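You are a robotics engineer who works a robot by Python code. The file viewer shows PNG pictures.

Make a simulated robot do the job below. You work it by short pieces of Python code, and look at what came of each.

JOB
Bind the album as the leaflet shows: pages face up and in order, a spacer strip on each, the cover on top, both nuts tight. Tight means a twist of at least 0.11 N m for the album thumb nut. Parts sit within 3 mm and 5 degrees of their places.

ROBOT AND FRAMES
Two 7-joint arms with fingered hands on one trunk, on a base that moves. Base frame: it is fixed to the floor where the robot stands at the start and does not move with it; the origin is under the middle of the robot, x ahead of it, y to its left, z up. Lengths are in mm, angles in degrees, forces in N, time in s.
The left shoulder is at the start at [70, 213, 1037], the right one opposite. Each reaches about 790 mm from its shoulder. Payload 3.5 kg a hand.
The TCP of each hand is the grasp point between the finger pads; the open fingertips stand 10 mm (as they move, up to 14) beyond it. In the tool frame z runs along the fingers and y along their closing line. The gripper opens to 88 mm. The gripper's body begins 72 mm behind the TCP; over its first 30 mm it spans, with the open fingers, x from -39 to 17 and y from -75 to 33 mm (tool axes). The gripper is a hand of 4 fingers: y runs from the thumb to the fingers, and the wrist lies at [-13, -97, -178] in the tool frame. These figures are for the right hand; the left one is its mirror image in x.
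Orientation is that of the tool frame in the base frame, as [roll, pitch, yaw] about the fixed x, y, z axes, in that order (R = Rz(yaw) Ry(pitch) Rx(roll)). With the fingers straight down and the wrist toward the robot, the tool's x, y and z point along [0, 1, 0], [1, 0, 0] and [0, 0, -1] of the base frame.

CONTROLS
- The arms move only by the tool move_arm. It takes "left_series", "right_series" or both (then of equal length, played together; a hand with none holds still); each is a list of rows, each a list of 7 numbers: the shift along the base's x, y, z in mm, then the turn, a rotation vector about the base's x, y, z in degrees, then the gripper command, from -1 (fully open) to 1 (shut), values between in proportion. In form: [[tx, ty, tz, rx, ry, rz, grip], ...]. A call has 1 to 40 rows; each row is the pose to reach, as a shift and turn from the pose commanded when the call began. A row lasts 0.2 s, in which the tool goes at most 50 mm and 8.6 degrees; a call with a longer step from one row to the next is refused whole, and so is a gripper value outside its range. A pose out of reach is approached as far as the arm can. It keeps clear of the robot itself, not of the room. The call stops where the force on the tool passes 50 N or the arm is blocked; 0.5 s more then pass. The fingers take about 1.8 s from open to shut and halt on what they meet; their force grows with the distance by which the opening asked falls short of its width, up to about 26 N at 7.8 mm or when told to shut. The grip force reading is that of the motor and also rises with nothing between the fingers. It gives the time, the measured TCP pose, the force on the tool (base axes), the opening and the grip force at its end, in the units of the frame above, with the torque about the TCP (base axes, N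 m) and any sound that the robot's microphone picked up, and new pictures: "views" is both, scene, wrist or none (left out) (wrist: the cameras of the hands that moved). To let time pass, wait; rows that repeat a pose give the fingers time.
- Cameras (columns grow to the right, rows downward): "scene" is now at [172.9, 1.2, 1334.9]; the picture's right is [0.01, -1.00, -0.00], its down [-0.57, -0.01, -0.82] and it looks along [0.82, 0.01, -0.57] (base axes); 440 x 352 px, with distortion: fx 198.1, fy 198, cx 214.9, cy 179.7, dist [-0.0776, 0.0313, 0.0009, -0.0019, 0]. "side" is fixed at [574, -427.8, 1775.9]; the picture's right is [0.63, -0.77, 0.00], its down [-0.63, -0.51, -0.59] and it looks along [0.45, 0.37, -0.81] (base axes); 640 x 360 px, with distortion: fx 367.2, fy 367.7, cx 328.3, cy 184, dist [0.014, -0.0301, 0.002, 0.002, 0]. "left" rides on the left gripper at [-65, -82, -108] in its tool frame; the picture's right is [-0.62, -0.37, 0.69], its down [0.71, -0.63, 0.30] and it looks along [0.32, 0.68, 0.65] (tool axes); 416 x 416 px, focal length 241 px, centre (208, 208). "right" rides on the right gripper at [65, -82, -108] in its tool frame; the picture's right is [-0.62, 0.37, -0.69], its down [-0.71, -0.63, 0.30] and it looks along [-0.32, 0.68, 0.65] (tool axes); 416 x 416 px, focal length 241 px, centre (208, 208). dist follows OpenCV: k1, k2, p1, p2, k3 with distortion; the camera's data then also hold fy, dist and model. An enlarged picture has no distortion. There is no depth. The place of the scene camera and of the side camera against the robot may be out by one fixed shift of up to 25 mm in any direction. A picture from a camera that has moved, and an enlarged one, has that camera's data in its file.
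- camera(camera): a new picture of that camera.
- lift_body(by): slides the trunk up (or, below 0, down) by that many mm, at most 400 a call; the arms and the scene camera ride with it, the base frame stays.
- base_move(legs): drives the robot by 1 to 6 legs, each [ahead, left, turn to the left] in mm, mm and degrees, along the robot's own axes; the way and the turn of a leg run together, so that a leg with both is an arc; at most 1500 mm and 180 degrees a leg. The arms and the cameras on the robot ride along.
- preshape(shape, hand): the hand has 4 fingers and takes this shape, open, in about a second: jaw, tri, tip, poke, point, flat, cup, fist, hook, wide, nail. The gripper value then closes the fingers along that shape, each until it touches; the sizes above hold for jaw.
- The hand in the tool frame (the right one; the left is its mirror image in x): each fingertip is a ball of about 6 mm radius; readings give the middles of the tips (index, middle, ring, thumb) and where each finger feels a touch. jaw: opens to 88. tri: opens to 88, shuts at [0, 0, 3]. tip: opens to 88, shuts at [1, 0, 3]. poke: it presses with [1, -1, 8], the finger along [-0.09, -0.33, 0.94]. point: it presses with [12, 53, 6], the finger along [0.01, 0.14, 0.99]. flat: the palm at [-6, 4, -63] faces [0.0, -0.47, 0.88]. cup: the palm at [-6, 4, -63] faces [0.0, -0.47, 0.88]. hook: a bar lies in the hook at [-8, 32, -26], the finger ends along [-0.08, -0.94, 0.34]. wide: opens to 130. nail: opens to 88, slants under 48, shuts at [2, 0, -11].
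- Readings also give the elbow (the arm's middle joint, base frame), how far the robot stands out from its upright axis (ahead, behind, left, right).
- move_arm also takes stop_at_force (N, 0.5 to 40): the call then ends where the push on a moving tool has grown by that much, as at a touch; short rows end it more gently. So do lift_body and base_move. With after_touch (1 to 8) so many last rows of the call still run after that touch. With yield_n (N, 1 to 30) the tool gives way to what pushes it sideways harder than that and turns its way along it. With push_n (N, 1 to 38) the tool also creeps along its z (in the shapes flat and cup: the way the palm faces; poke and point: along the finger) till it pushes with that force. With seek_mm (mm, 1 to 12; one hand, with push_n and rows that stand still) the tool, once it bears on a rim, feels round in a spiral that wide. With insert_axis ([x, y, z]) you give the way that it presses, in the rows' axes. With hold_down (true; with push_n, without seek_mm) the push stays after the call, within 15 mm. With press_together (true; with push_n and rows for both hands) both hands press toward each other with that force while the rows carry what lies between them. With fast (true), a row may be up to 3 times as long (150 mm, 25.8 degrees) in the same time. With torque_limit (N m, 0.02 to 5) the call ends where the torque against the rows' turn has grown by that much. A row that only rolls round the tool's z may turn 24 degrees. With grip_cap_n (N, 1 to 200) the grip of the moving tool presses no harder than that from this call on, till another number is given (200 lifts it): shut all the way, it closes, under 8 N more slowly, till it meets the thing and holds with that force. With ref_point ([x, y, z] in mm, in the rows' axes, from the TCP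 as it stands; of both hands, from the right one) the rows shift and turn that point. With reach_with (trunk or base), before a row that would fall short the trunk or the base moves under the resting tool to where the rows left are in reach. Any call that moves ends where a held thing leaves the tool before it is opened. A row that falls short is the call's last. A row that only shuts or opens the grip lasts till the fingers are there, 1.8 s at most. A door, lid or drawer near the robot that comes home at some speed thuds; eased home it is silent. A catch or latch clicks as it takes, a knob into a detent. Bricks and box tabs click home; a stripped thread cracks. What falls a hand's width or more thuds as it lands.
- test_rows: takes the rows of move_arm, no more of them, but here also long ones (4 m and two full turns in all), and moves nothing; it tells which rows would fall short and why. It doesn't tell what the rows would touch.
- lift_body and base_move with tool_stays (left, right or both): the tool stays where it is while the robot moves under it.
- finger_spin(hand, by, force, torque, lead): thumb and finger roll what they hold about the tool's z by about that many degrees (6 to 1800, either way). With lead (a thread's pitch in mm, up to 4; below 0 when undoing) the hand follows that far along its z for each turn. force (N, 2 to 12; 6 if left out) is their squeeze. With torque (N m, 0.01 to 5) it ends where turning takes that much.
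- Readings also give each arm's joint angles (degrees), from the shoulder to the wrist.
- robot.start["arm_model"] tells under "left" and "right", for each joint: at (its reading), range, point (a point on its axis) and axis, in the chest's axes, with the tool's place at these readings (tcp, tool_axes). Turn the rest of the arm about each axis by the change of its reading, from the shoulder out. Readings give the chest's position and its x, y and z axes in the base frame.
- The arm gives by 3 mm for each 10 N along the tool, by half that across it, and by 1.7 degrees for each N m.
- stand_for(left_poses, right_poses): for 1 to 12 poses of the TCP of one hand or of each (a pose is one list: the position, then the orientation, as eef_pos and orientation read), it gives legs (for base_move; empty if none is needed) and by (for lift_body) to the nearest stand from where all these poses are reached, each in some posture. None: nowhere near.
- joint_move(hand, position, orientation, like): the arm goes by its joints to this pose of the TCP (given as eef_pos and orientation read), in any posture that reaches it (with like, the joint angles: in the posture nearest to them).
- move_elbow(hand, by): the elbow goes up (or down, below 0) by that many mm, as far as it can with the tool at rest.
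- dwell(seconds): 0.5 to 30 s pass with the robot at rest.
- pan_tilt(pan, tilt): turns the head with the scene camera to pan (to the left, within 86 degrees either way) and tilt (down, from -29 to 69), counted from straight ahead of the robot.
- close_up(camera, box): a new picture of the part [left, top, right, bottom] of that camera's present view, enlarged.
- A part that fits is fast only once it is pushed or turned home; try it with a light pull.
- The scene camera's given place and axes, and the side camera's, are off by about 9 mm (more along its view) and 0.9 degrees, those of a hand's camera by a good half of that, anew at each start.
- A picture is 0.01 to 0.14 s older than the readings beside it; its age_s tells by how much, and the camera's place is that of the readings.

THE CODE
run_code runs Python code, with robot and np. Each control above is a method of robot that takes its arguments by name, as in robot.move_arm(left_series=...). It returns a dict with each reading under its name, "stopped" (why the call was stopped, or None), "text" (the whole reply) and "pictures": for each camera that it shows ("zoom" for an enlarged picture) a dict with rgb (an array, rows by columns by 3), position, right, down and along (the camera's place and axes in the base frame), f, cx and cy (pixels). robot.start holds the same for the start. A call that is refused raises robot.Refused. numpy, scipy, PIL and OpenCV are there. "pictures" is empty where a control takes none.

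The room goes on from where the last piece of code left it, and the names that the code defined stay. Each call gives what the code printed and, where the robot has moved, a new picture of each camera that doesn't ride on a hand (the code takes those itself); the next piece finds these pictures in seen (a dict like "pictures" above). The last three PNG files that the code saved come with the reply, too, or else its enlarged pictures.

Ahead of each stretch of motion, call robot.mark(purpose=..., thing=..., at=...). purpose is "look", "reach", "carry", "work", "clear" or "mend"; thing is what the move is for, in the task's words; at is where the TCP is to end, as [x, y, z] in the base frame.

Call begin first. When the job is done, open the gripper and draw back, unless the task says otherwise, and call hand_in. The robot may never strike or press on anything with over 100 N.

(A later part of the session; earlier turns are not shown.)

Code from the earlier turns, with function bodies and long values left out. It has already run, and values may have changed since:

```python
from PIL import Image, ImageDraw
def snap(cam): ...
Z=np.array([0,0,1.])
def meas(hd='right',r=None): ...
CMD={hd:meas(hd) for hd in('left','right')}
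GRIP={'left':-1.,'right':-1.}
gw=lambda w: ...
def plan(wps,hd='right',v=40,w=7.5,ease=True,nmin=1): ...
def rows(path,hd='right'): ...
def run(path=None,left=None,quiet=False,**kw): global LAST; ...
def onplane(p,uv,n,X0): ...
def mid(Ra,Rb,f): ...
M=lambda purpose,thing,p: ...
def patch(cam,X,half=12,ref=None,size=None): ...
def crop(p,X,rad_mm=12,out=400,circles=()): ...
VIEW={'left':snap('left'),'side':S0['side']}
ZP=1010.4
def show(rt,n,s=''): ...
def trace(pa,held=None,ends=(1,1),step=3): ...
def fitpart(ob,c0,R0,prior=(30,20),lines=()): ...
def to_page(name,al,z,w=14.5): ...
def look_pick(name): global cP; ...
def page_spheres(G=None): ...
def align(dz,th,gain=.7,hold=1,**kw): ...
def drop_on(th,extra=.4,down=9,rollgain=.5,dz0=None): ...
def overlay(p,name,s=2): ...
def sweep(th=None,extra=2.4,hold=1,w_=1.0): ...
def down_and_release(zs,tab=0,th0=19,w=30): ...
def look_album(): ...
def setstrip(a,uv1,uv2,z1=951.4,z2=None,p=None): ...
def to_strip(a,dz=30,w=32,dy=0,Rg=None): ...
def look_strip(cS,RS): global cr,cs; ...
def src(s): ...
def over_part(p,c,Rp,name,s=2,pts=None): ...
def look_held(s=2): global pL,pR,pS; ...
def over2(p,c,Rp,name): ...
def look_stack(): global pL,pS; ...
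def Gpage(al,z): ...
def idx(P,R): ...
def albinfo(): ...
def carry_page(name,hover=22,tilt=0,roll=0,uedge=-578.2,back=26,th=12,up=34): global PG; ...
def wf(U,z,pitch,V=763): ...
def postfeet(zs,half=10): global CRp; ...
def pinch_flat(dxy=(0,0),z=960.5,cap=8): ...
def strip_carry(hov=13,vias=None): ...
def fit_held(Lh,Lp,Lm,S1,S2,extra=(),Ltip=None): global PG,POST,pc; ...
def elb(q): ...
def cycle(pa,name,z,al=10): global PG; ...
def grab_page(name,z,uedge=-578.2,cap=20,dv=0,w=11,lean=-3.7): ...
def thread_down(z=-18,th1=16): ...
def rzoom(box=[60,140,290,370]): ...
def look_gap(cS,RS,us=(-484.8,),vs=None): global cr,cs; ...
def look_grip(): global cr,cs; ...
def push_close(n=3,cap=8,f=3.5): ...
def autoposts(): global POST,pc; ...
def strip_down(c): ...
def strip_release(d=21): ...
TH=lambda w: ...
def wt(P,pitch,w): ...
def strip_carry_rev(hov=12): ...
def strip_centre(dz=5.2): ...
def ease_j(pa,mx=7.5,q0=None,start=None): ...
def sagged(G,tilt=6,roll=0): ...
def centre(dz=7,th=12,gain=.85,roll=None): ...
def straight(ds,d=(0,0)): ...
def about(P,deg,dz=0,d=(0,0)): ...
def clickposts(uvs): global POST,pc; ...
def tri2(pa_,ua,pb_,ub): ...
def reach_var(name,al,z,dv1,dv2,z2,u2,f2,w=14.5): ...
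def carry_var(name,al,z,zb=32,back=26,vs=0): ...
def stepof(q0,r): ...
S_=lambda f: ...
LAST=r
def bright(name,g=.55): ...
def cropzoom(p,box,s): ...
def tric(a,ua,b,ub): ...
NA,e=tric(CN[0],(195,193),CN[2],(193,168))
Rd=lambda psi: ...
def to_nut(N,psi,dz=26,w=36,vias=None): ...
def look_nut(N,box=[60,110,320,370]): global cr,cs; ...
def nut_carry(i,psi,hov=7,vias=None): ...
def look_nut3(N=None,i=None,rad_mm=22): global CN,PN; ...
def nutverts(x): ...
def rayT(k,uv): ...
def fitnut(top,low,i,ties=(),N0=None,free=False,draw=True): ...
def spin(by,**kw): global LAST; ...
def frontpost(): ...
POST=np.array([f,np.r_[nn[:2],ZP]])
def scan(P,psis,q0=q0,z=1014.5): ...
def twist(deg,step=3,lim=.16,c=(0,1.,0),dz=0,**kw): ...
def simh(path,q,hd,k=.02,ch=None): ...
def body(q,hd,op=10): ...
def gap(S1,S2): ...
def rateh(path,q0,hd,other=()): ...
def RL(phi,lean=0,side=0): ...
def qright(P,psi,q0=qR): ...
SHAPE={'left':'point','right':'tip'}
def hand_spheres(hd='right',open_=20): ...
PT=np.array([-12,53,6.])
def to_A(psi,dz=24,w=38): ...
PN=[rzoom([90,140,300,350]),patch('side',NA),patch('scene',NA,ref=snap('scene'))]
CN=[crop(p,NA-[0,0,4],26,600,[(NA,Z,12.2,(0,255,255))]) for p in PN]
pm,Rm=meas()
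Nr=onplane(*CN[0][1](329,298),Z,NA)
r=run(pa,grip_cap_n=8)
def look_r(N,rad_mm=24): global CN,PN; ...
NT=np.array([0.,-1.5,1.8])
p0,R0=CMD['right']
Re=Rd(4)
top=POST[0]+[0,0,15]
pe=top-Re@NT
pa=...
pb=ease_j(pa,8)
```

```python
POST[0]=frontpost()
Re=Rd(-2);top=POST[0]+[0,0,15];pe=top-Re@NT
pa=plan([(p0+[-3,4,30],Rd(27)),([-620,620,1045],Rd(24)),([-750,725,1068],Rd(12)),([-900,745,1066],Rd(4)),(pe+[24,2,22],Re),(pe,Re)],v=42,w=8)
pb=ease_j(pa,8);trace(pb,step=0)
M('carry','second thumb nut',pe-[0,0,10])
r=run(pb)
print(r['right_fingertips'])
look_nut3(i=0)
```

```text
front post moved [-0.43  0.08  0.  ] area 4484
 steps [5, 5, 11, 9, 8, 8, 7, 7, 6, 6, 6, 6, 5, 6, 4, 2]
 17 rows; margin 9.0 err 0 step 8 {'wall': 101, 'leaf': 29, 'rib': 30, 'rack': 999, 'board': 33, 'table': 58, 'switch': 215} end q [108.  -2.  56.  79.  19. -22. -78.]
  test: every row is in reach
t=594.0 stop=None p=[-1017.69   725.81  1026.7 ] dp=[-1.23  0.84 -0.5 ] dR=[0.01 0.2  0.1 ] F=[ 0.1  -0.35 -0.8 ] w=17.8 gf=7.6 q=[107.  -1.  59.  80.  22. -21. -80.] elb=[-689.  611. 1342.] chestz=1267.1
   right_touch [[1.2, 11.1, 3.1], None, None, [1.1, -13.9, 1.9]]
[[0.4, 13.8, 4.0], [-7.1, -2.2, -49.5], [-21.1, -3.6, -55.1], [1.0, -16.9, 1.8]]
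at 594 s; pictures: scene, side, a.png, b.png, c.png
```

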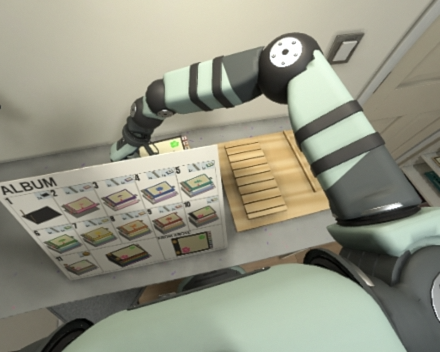

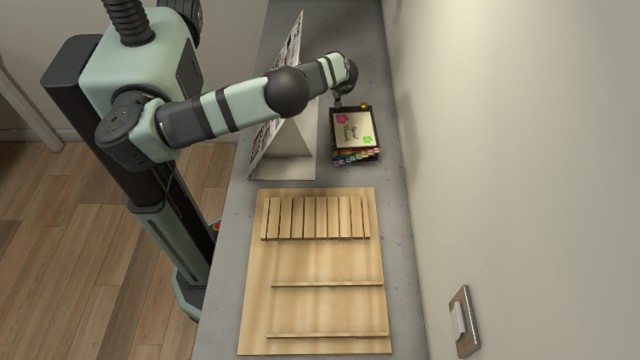

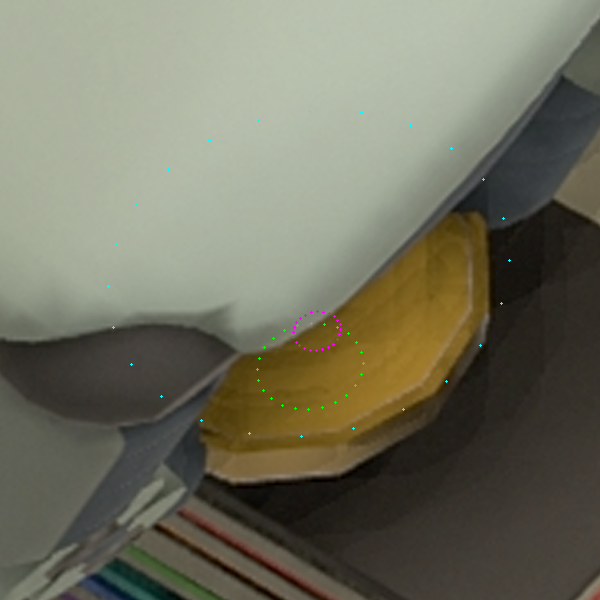

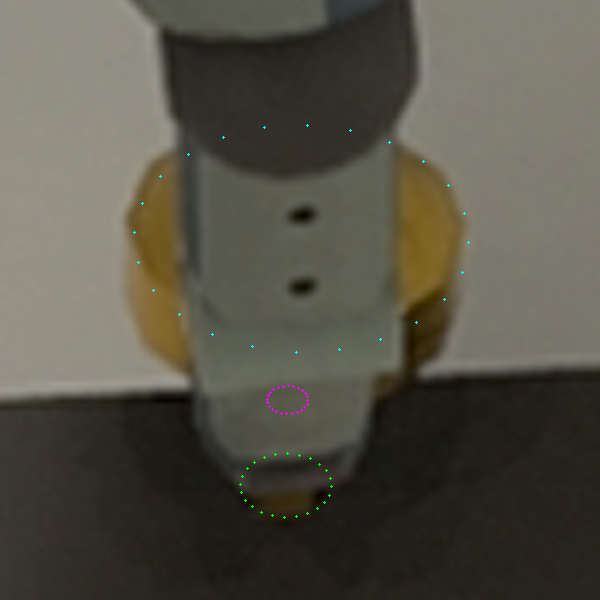

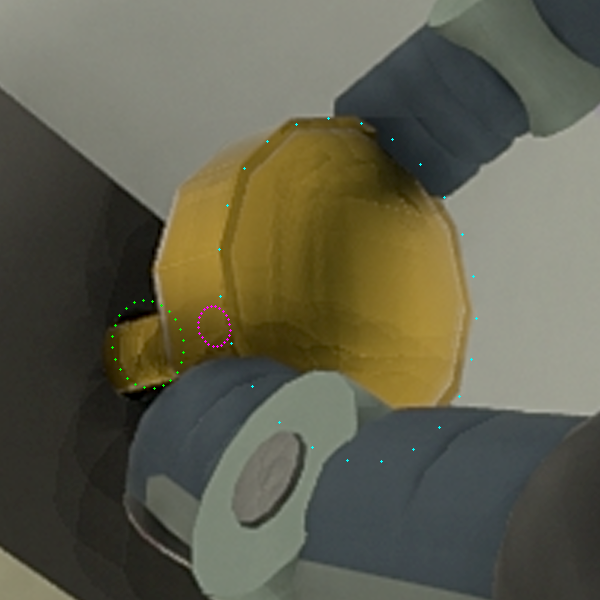

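```python
top={0:[(485,218),(489,305),(440,392),(354,444)],1:[(128,225),(150,165),(465,225),(445,172),(450,285)],2:[(291,118),(357,118),(245,160),(219,252),(232,350),(457,220),(471,305),(461,388)]}
low={0:[(340,476),(245,482)],1:[(126,295),(148,345),(440,350)],2:[(225,148),(178,187),(155,270),(168,365)]}
x,base,n=fitnut(top,low,0,draw=False)
x,base,n=fitnut(top,low,0,ties=[(2,(138,354),np.r_[POST[0,:2],1002.4])])
```

```text
rms 0.31 top-post [-2.77  0.83 14.41] base-post [-2.52  0.5   5.12] axis lean U,V deg [-1.5  2. ] phase 29.8 R,h [12.52  6.53] cam shift [-1.4  0.3 -0.2]
 rms 0.32 top-post [-2.76  0.86 14.49] base-post [-2.51  0.53  5.2 ] axis lean U,V deg [-1.6  2. ] phase 29.8 R,h [12.51  6.53] cam shift [-1.6  0.5 -0.3]
at 594 s; pictures: a.png, b.png, c.png
```

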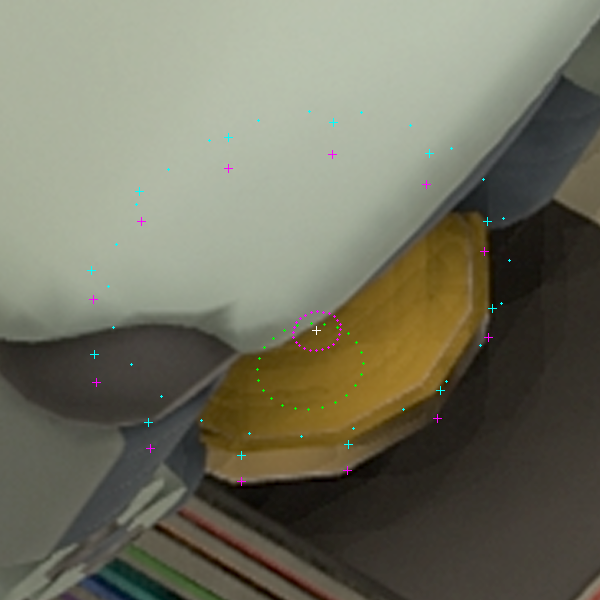

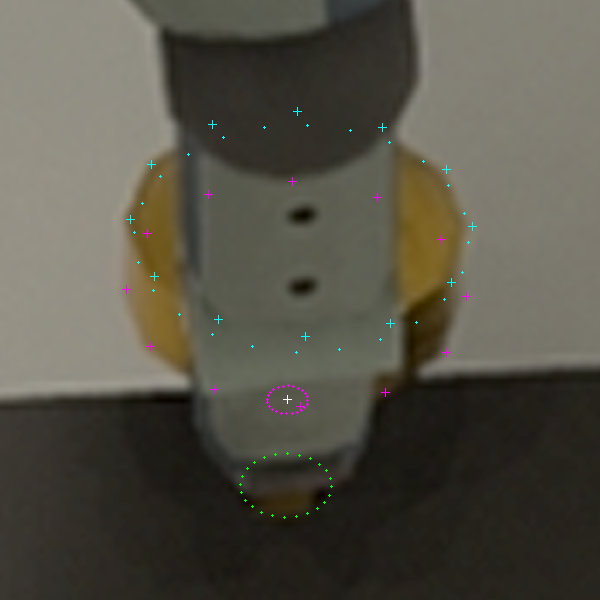

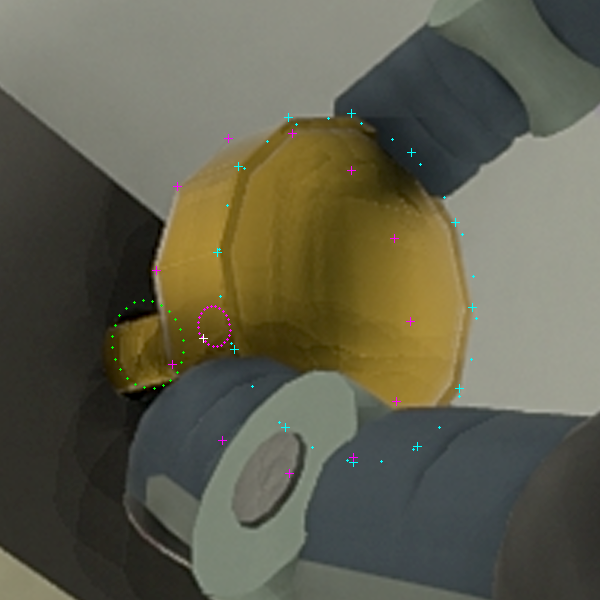

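```python
p0,R0=CMD['right'];d=np.array([2.5,-.4,-3.2])
r=run([(p0+d*.6,R0,1),(p0+d,R0,1)])
N=x[:3]+d
look_nut3(N=N,i=0)
```

```text
t=595.4 stop=None p=[-1014.64   725.71  1023.7 ] dp=[-0.67  1.14 -0.3 ] dR=[0.1  0.1  0.11] F=[-0.72  1.   -0.4 ] w=17.8 gf=7.4 q=[107.  -0.  59.  80.  22. -20. -80.] elb=[-688.  615. 1343.] chestz=1267.1
   right_touch [[0.4, 11.1, 2.9], None, None, [0.5, -12.3, 2.5]]
at 595 s; pictures: scene, side, a.png, b.png, c.png
```

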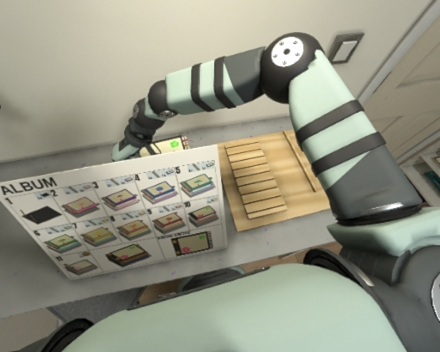

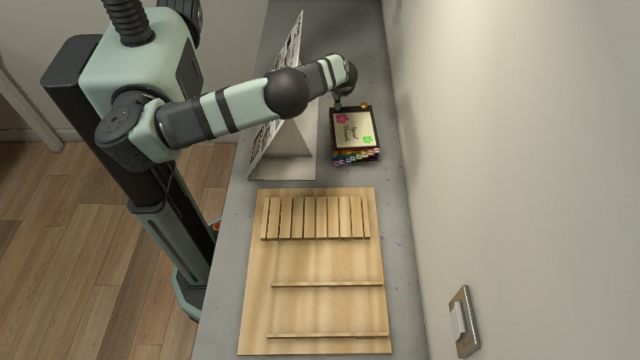

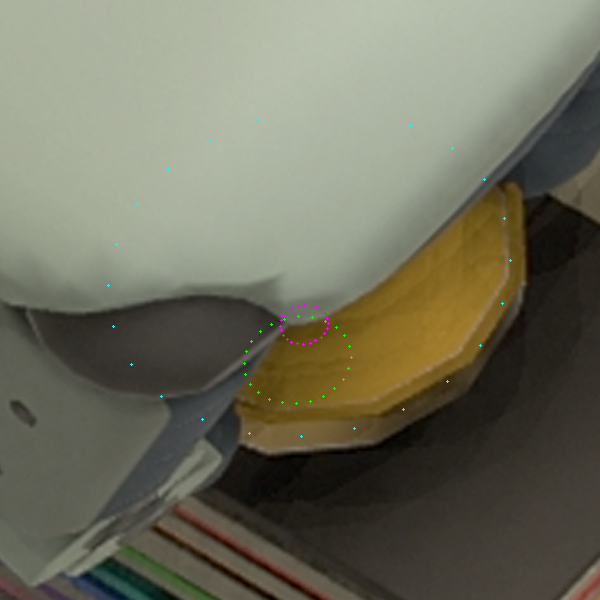

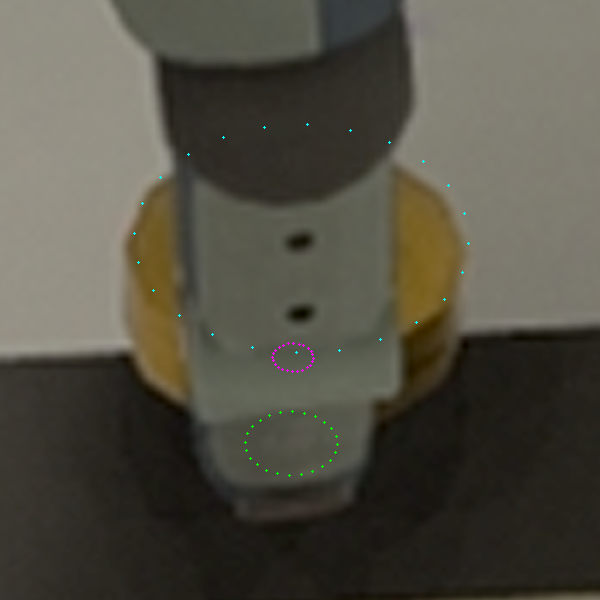

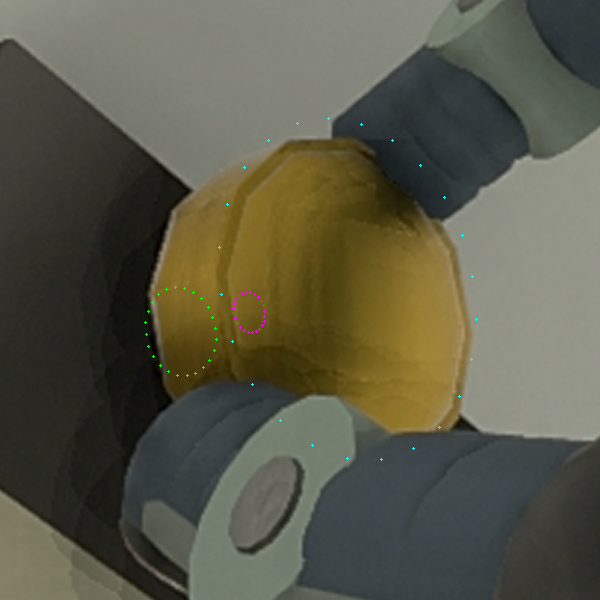

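```python
top={0:[(521,188),(525,277),(476,362),(390,416)],1:[(126,252),(148,192),(463,252),(443,199),(448,312)],2:[(286,141),(352,141),(240,183),(214,275),(227,373),(455,243),(471,330),(460,411)]}
low={0:[(377,447),(280,454)],1:[(124,322),(146,372),(438,377)],2:[(220,171),(173,210),(150,293),(163,388)]}
x2,base,n=fitnut(top,low,0,N0=N)
print(x2[:3]-x[:3])
```

```text
rms 0.31 top-post [ 1.11  0.21 11.24] base-post [ 1.4  -0.06  1.95] axis lean U,V deg [-1.8  1.6] phase 29.7 R,h [12.51  6.53] cam shift [-0.5 -0.3 -0.6]
[ 3.88 -0.66 -3.25]
at 595 s; pictures: a.png, b.png, c.png
```

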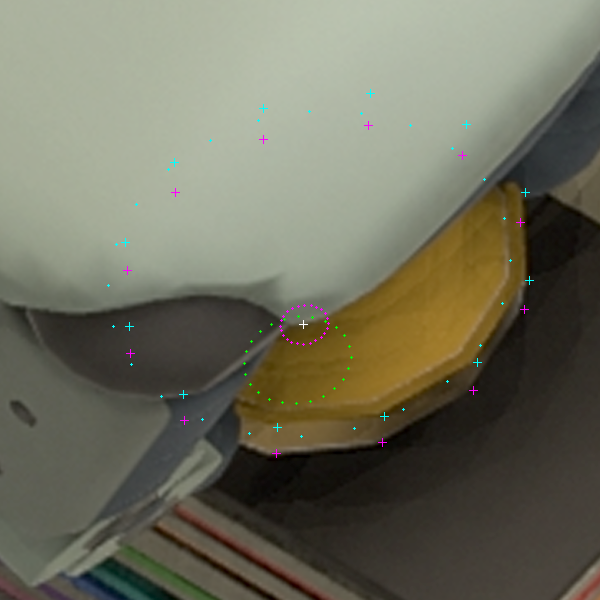

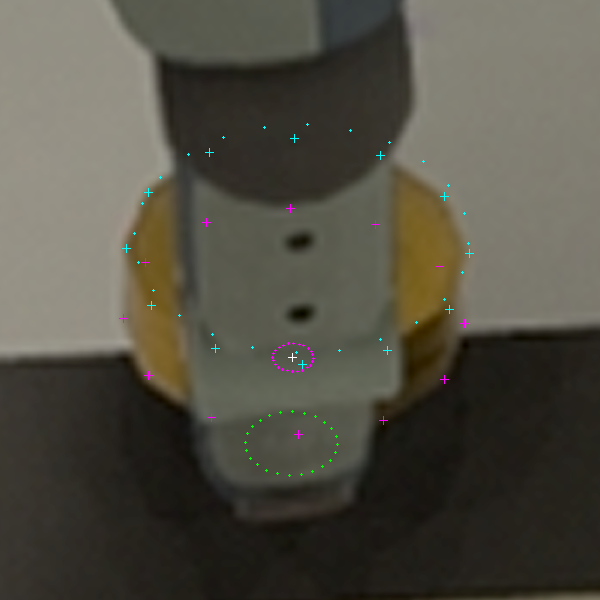

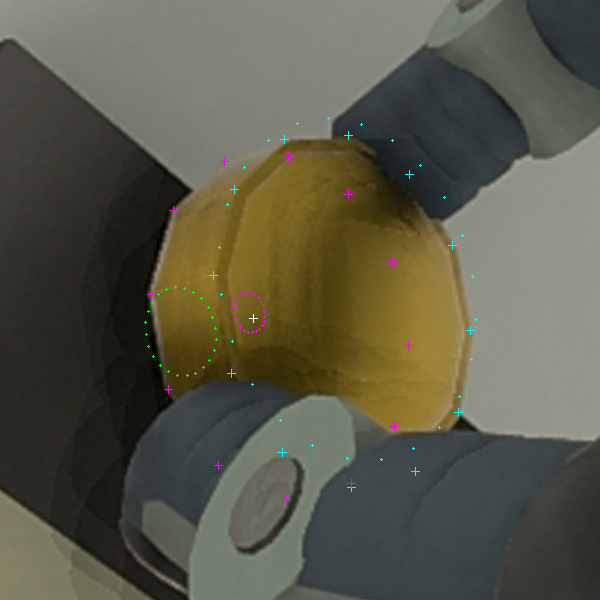

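```python
p0,R0=CMD['right']
pa=[(p0+[-.8,0,-.5],R0,1),(p0+[-1.2,0,-1.2],R0,1)]+[(p0+[-1.2,0,-z],R0,1) for z in(2,3,4,5,6,7,8)]
r=run(pa,stop_at_force=1.6)
N=np.r_[POST[0,:2],ZP+5.4]
look_nut3(N=N,i=0)
```

```text
t=597.6 stop=stopped in row 9 (right hand): the force on the tool changed by as much as was asked; the commanded pose now lies on the row's line, as far along as the tool got p=[-1014.22   724.19  1016.5 ] dp=[0. 0. 0.] dR=[0. 0. 0.] F=[ 0.37 -0.18  1.3 ] w=20.4 gf=7.7 q=[107.  -0.  58.  80.  21. -20. -80.] elb=[-687.  614. 1337.] chestz=1267.1
   right_touch [[1.2, 10.2, 3.5], None, None, [-0.7, -12.8, 2.3]]
at 598 s; pictures: scene, side, a.png, b.png, c.png
```

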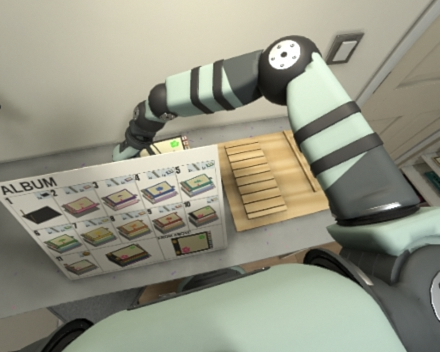

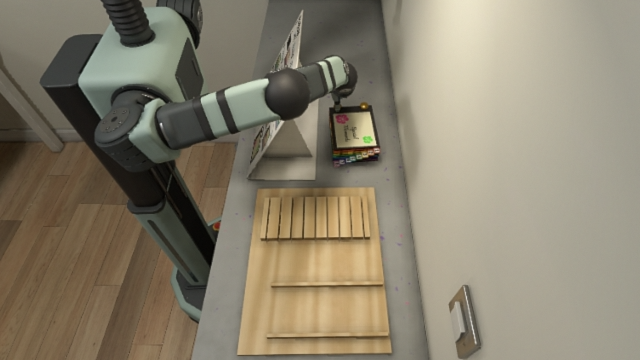

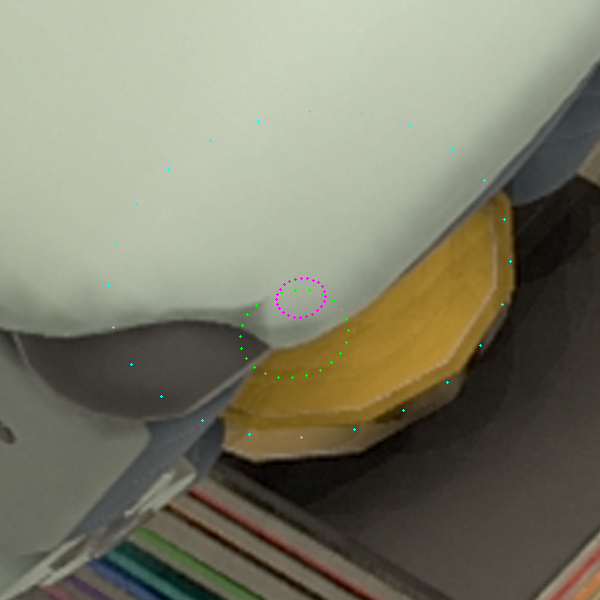

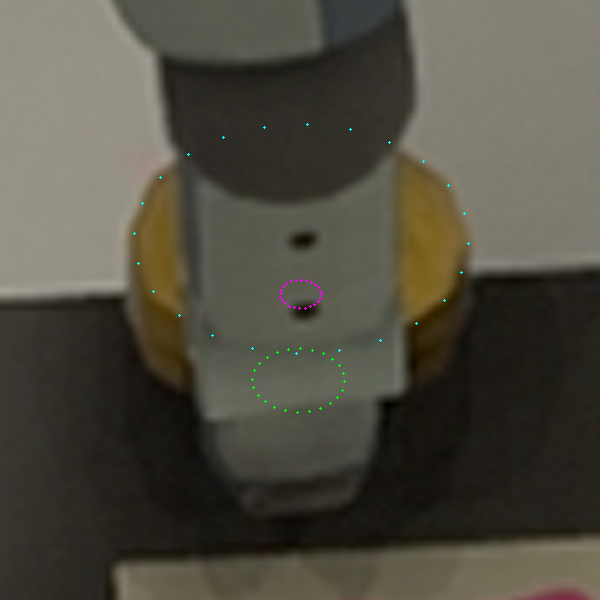

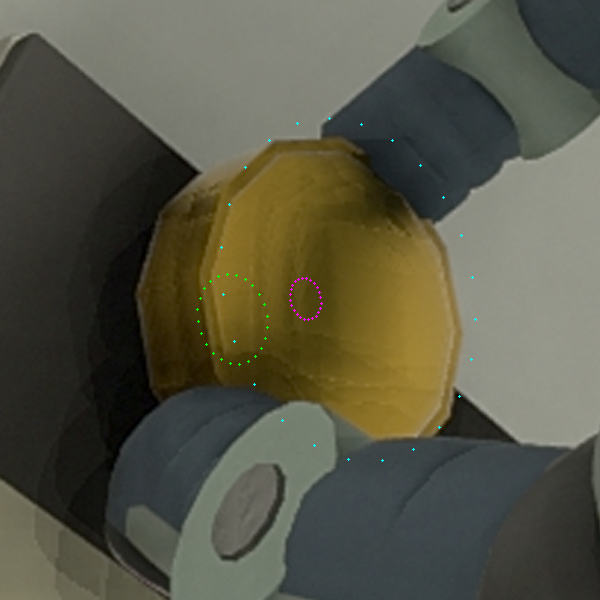

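```python
SHAPE['right']='tip'
qR=LAST['right_joint angles'];qL=LAST['left_joint angles'];CMD['left']=meas('left');GRIP['left']=-1.
ON=[body(qR,'right',25)[0]]
def Lpath(P,R,hov=16):
    p0,R0=CMD['left'];pe=np.r_[P[:2],1013.7+hov]-R@PT;f=lambda x:mid(R0,R,x)
    return plan([([-1160,745,1255],f(.25)),([-1125,800,1165],f(.68)),(pe+[-14,0,48],f(.97)),(pe,R)],hd='left',v=34,w=7)
def traceL(pa,other=(),step=2):
    rt=rateh(pa,LAST['left_joint angles'],'left',other);show(rt,len(pa));print('  elbow',rt['elb'].round())
    if step:
        for (p,R,g),q in list(zip(pa,rt['Q']))[::step]: print('   ',p.round(),q.round())
    print('  test:',robot.test_rows(left_series=rows(pa,'left'))['text'].split('\n')[0][:250])
RLr=RL(0,-6);pa=Lpath(POST[1],RLr);traceL(pa,ON,1)
```

```text
16 rows; margin 2.0 err 0 step 4 {'wall': 49, 'leaf': 67, 'rib': 121, 'rack': 999, 'board': 262, 'table': 90, 'switch': 644, 'arm0': 36} end q [118.  21.  21.  69.  -4. -56. -96.]
  elbow [-1186.   573.  1371.]
    [-1176.   705.  1283.] [168.  30.  17.  95.  46. -50. -42.]
    [-1170.   720.  1275.] [165.  30.  18.  93.  42. -50. -46.]
    [-1165.   734.  1265.] [162.  30.  18.  91.  38. -50. -51.]
    [-1159.   747.  1253.] [158.  31.  19.  89.  34. -51. -55.]
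    [-1154.   758.  1240.] [155.  31.  19.  87.  30. -52. -59.]
    [-1148.   769.  1226.] [151.  30.  20.  85.  27. -52. -64.]
    [-1142.   779.  1210.] [148.  30.  20.  83.  23. -53. -68.]
    [-1136.   789.  1193.] [144.  30.  20.  81.  19. -54. -72.]
    [-1129.   796.  1176.] [140.  29.  20.  79.  15. -55. -77.]
    [-1122.   802.  1158.] [137.  28.  21.  77.  11. -56. -81.]
    [-1112.   808.  1141.] [133.  27.  21.  75.   8. -58. -85.]
    [-1102.   813.  1122.] [129.  25.  21.  72.   4. -59. -89.]
    [-1091.   816.  1101.] [125.  24.  21.  70.   1. -60. -93.]
    [-1082.   817.  1075.] [122.  23.  21.  70.  -1. -59. -95.]
    [-1076.   817.  1053.] [119.  22.  21.  69.  -3. -57. -96.]
    [-1073.   817.  1041.] [118.  21.  21.  69.  -4. -56. -96.]
  test: every row is in reach
at 598 s; pictures: scene, side
```

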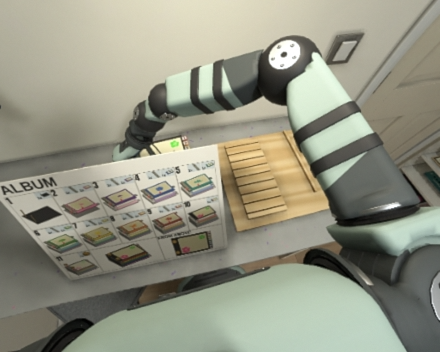

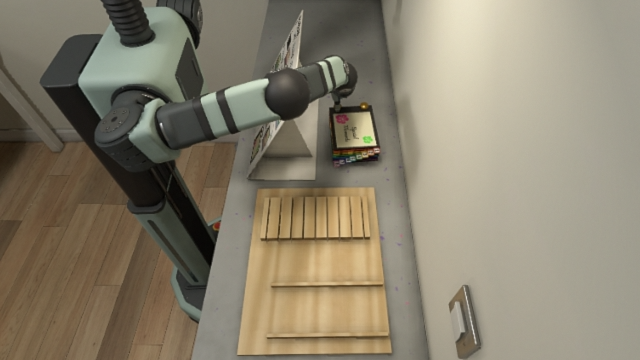

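```python
M('reach','album, to hold it steady by its rear nut',pa[-1][0]-[0,0,16])
r=robot.preshape(shape='point',hand='left');LAST=r;print(r['left_fingertips'],r['left_gripper_width'])
CMD['left']=meas('left');pa=Lpath(POST[1],RLr)
r=run(left=pa)
print(r['left_fingertips'],meas()[0])
pm,Rm=meas('left');tip=pm+Rm@np.array(r['left_fingertips'][0]);print('tip',tip,tip-np.r_[POST[1,:2],1013.7])
VIEW_left_old=VIEW['left'];VL=robot.camera(camera='left')['pictures']['left'];Image.fromarray(VL['rgb']).resize((832,832)).save('c.png')
N1=np.r_[POST[1,:2],1013.7]
for p,nm in((patch('side',N1+[0,0,8]),'a.png'),(patch('left',N1+[0,0,8],ref=VL),'b.png')):
    Image.fromarray(crop(p,N1+[0,0,8],28,600,[(N1,Z,12.2,(0,255,255)),(tip,Z,6,(255,0,255))])[0]).save(nm);bright(nm,.75)
```

```text
[[-11.3, 52.6, 0.5], [8.5, -7.3, -44.0], [21.1, -8.3, -49.5], [-16.0, 28.6, -23.0]] 0.1
t=603.6 stop=None p=[-1070.52   816.53  1041.2 ] dp=[ 2.   -0.02 -0.01] dR=[-0.2  0.2  0.1] F=[-0.34  0.68  0.4 ] w=0.1 gf=0.0 q=[118.  22.  21.  70.  -3. -55. -97.] elb=[-1186.   569.  1376.] chestz=1267.5
   right_touch [[2.0, 10.1, 2.5], None, None, [-0.4, -12.3, 2.9]]
[[-10.9, 49.7, 2.2], [8.1, -6.9, -47.8], [20.7, -7.7, -52.6], [-14.7, 25.2, -22.0]] [-1014.22   724.19  1016.7 ]
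tip [-1021.33   805.69  1033.68] [-0.89  1.14 19.98]
Traceback (most recent call last):
  File "code369", line 9, in <module>
    for p,nm in((patch('side',N1+[0,0,8]),'a.png'),(patch('left',N1+[0,0,8],ref=VL),'b.png')):
                                                    ~~~~~^^^^^^^^^^^^^^^^^^^^^^^^^^
  File "code32", line 4, in patch
    p=cor(ref or VIEW[cam]);uv=proj(p,B(X))[0];Hh,Ww=(ref or VIEW[cam])['rgb'].shape[:2]
  File "code42", line 5, in cor
    q=_cor(p,cal)
  File "code22", line 8, in cor
    c=cal[p['cam']]
          ~^^^^^^^
KeyError: 'cam'
at 604 s; pictures: scene, side, c.png
```

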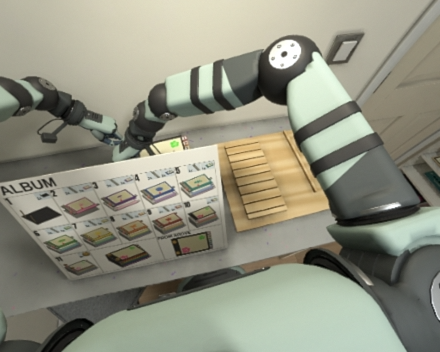

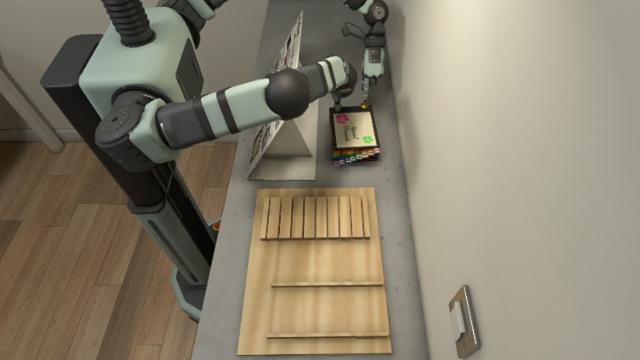

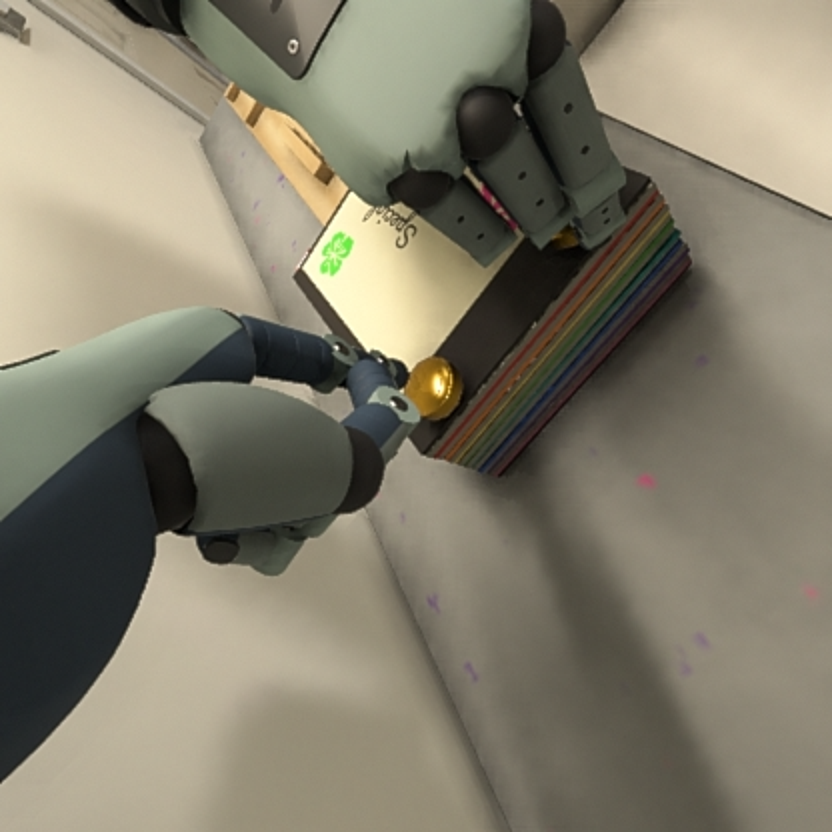

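```python
VIEW['left']=snap('left')
for p,nm in((patch('side',N1+[0,0,8]),'a.png'),(patch('left',N1+[0,0,8]),'b.png')):
    Image.fromarray(crop(p,N1+[0,0,8],28,600,[(N1,Z,12.2,(0,255,255)),(tip,Z,6,(255,0,255))])[0]).save(nm);bright(nm,.75)
print(LAST['left_wrist_force'],LAST['left_mean force'] if 'left_mean force' in LAST else None)
```

```text
[0.7, -0.3, 0.4] None
at 604 s; pictures: a.png, b.png
```

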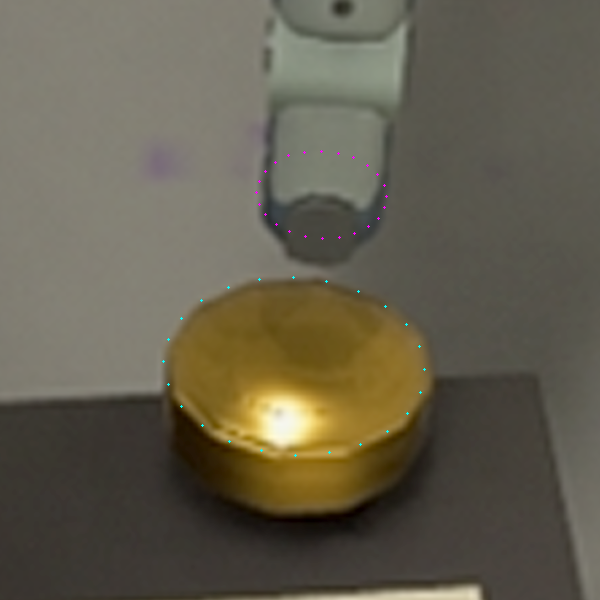

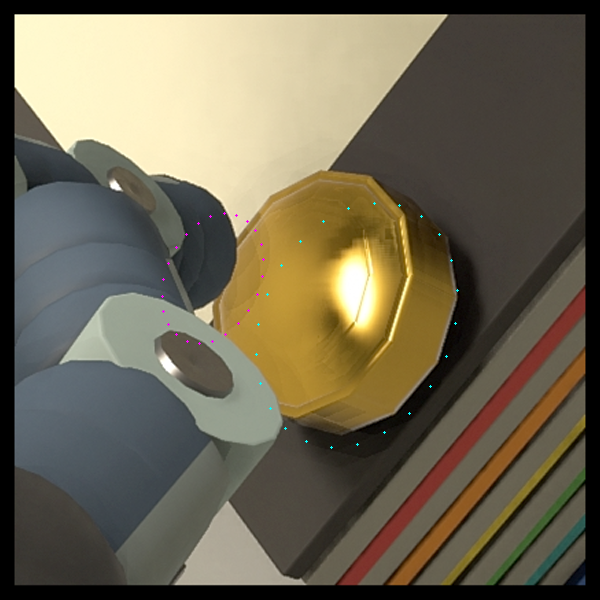

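```python
p0,R0=CMD['left']
r=run(left=[(p0+[0,-1.5*min(1,z/8),-z],R0,-1) for z in(4,8,11,13,15,17,19)],stop_at_force=3)
M('work','album, held down by its rear nut',CMD['left'][0])
p0,R0=CMD['left']
r=run(left=[(p0,R0,-1)]*5,push_n=14,hold_down=True)
print(r['left_fingertips'],meas()[0],r['right_wrist_force'])
print([l for l in r['text'].split('\n') if not l.startswith(('left_e','left_o','right','chest','head','stands','robot x','trunk'))])
VIEW['left']=snap('left')
for p,nm in((patch('side',N1+[0,0,8]),'a.png'),(patch('left',N1+[0,0,8]),'b.png')):
    Image.fromarray(crop(p,N1+[0,0,8],28,600,[(N1,Z,12.2,(0,255,255))])[0]).save(nm);bright(nm,.75)
Image.fromarray(crop(rzoom([120,180,270,330]),N-[0,0,6],22,600,[(N,Z,12.2,(0,255,255))])[0]).save('c.png');bright('c.png',.75)
```

```text
t=605.5 stop=stopped in row 7 (left hand): the force on the tool changed by as much as was asked; the commanded pose now lies on the row's line, as far along as the tool got p=[-1071.33   816.81  1028.1 ] dp=[0. 0. 0.] dR=[0. 0. 0.] F=[ 0.19  0.23 -0.4 ] w=80.7 gf=0.1 q=[117.  22.  21.  70.  -3. -54. -97.] elb=[-1185.   573.  1369.] chestz=1267.4
   right_touch [[0.4, 10.3, 3.2], None, None, [0.6, -11.7, 2.4]]
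t=606.7 stop=None p=[-1071.34   816.17  1024.1 ] dp=[0. 0. 0.] dR=[0. 0. 0.] F=[-4.4   0.06 14.7 ] w=0.0 gf=0.1 q=[115.  22.  22.  69.  -5. -54. -97.] elb=[-1188.   577.  1359.] chestz=1266.7
   left_mean force [2.29, 2.34, 10.6]
   left_touch [[-13.3, 58.1, 3.6], None, None, None]
   right_mean force [-0.47, -0.66, -0.13]
   right_touch [[1.3, 10.4, 2.8], None, None, [-0.7, -12.5, 1.4]]
[[-12.1, 53.1, -0.4], [8.1, -6.9, -47.8], [20.7, -7.7, -52.6], [-14.7, 25.2, -22.0]] [-1014.32   723.61  1016.6 ] [0.0, -0.7, -0.4]
['time: 606.7', 'left_wrist_force: [3.4, 2.8, 14.7]', 'left_mean force: [2.29, 2.34, 10.6]', 'left_still pressing with: 14', 'left_ft_torque: [-0.36, 0.74, -0.11]', 'left_gripper_width: 0.0', 'left_finger_force: 0.1', 'left_shape: point', 'left_fingertips: [[-12.1, 53.1, -0.4], [8.1, -6.9, -47.8], [20.7, -7.7, -52.6], [-14.7, 25.2, -22.0]]', 'left_touch: [[-13.3, 58.1, 3.6], -, -, -]', 'left_joint angles: [115.2, 22.4, 21.8, 68.7, -4.6, -54.5, -97.3]', "left joints allow a turn about the tool's z of: [60.0, -100.0]"]
at 607 s; pictures: scene, side, a.png, b.png, c.png
```

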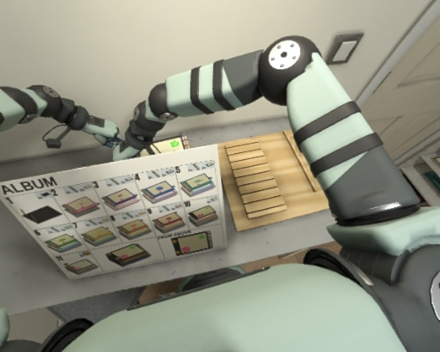

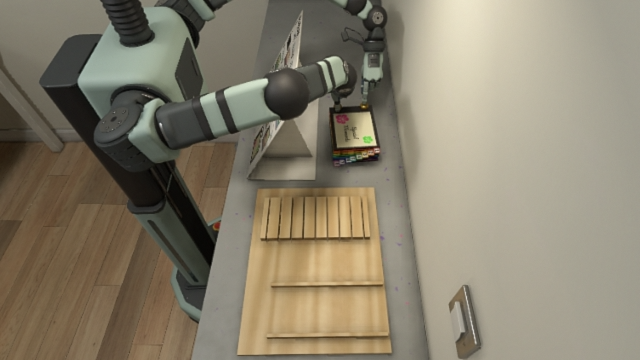

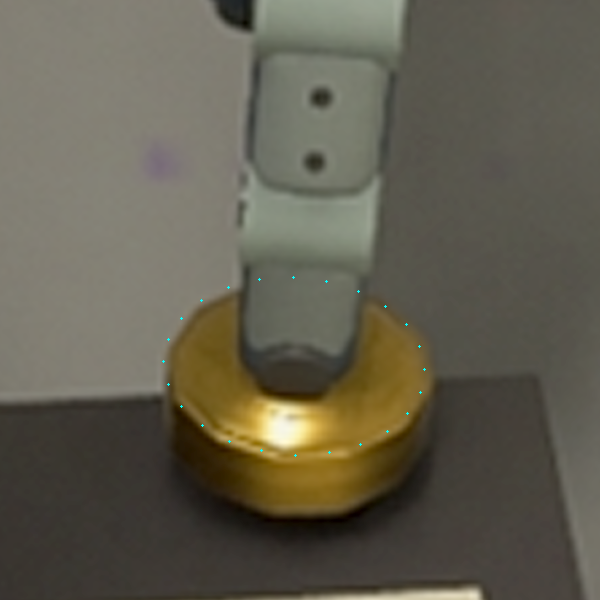

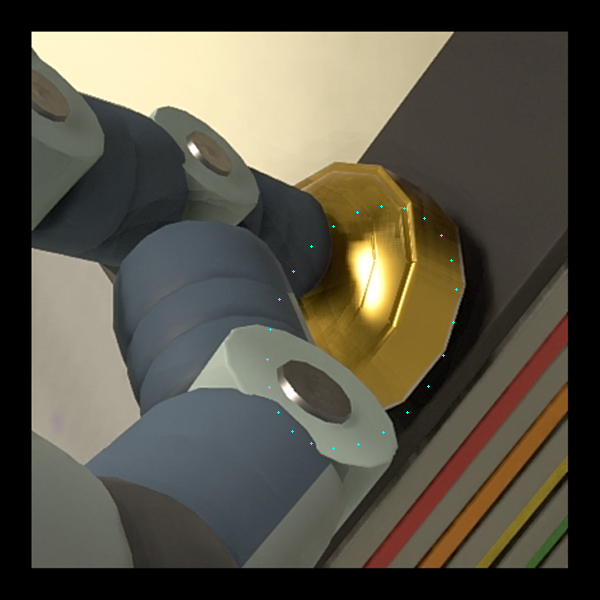

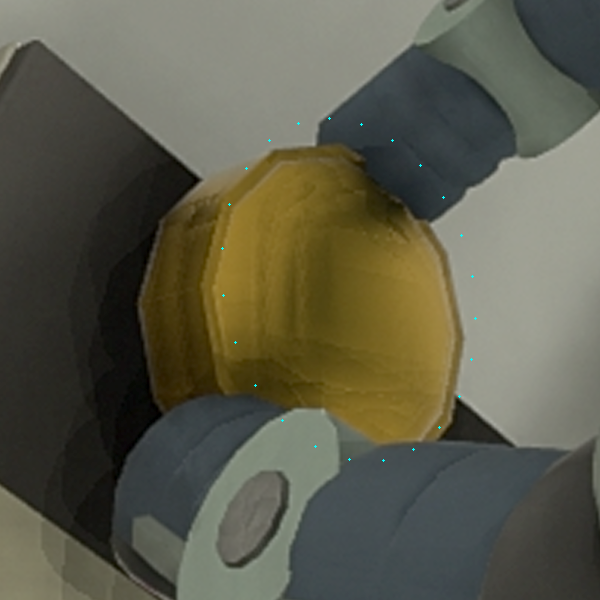

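```python
M('work','front thumb nut',CMD['right'][0]-[0,0,2])
r=spin(720,force=6,lead=.9)
print(r['left_wrist_force'],r.get('left_still pressing with'))
def look2(N,i=0):
    global PN,CN
    VIEW['left']=snap('left')
    PN=[patch('left',N),patch('side',N),rzoom([120,180,270,330])]
    CN=[crop(p,N-[0,0,6],22,600,[(N,Z,12.2,(0,255,255))]) for p in PN]
    for c,n in zip(CN,('a.png','b.png','c.png')): Image.fromarray(c[0]).save(n);bright(n,.75)
N=np.r_[POST[0,:2],ZP+3.8];look2(N)
```

```text
t=642.7 stop=None p=[-1014.96   722.85  1017.7 ] dp=[0. 0. 0.] dR=[0. 0. 0.] F=[-0.58  1.02 -1.3 ] w=26.4 gf=0.0 q=[106.  -1.  58.  80.  21. -20. -80.] elb=[-688.  615. 1336.] chestz=1267.3
   left_touch [[-12.9, 56.8, 3.8], None, None, None]
['time: 642.7', 'right_ft_torque: [0.04, 0.0, 0.0]', 'right_gripper_width: 26.4', 'right_finger_force: 0.0', 'right_shape: tip', 'right_fingertips: [[6.5, 17.5, 2.8], [-7.5, -1.9, -43.2], [-20.8, -5.0, -49.7], [-5.0, -20.6, 2.8]]', 'fingers rolled: 717.0', 'strokes: 18']
[0.9, 0.2, 14.5] 14
at 643 s; pictures: scene, side, a.png, b.png, c.png
```

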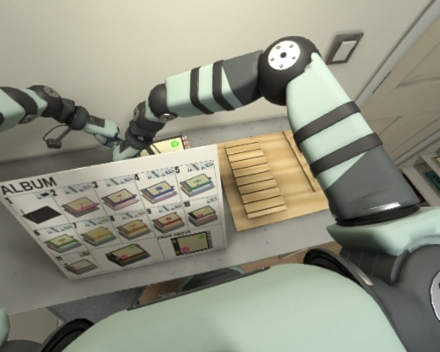

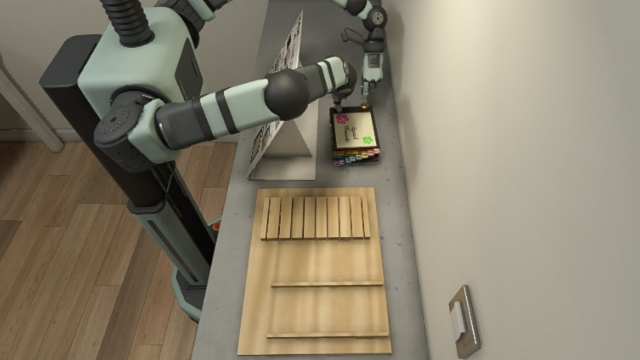

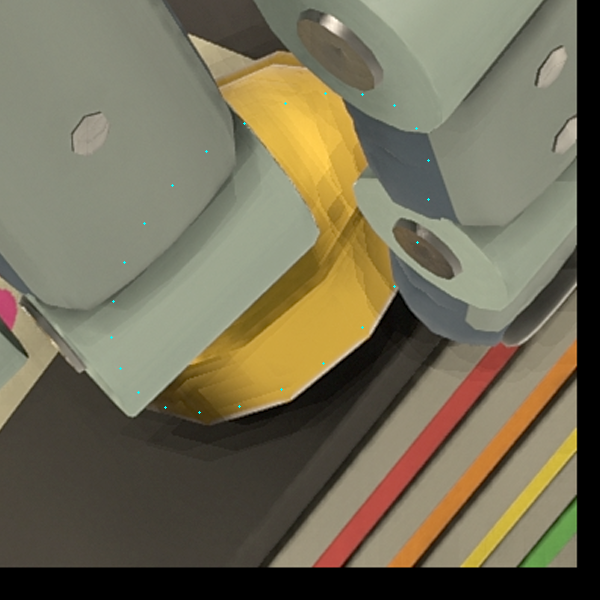

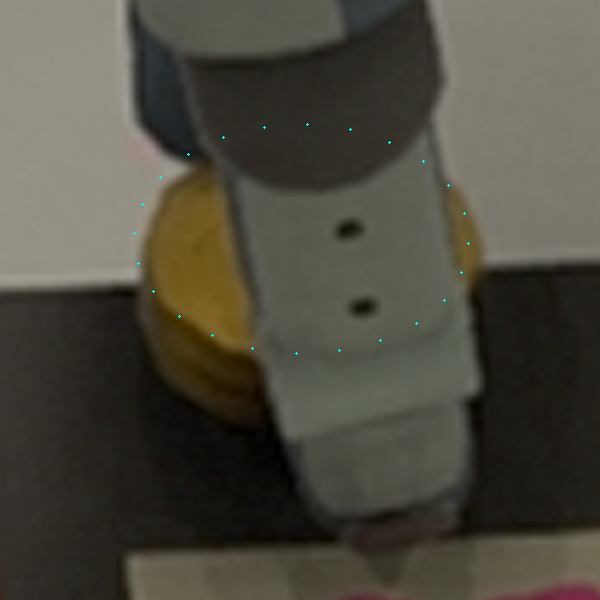

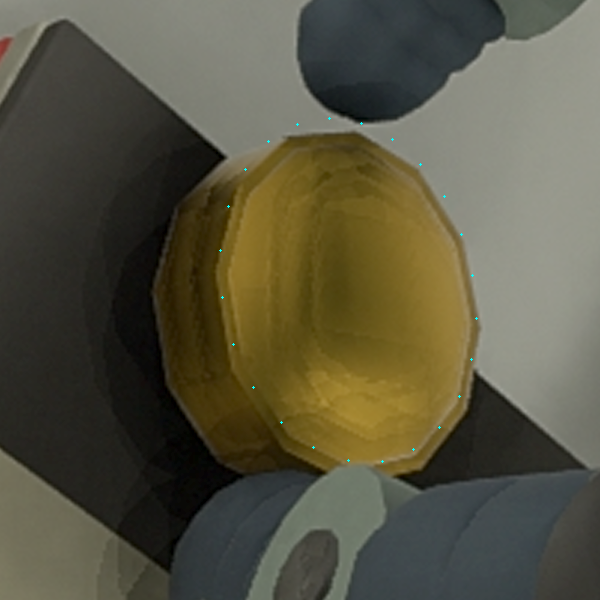

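```python
POST[0,:2]+=[.5,1.0]
p0,R0=CMD['right'];g=GRIP['right']
r=run([(p0+[0,1,-1.5],R0,g),(p0+[0,1.8,-3.2],R0,g)])
print(r['left_wrist_force'],r.get('left_still pressing with'),r['right_fingertips'])
N=np.r_[POST[0,:2],ZP+3.7];look2(N)
```

```text
t=644.3 stop=None p=[-1015.38   726.08  1011.9 ] dp=[-0.41  1.43 -2.6 ] dR=[0. 0. 0.] F=[-0.28 -0.95  3.1 ] w=27.3 gf=0.0 q=[106.  -1.  58.  79.  21. -20. -81.] elb=[-692.  620. 1332.] chestz=1267.3
   left_touch [[-13.8, 56.7, 4.0], None, None, None]
   right_touch [None, None, None, [3.7, -21.9, 9.0]]
[0.8, -0.1, 13.1] 14 [[0.4, 19.4, 2.5], [-8.1, -3.3, -40.4], [-21.2, -5.8, -46.4], [1.2, -20.6, 2.1]]
at 644 s; pictures: scene, side, a.png, b.png, c.png
```

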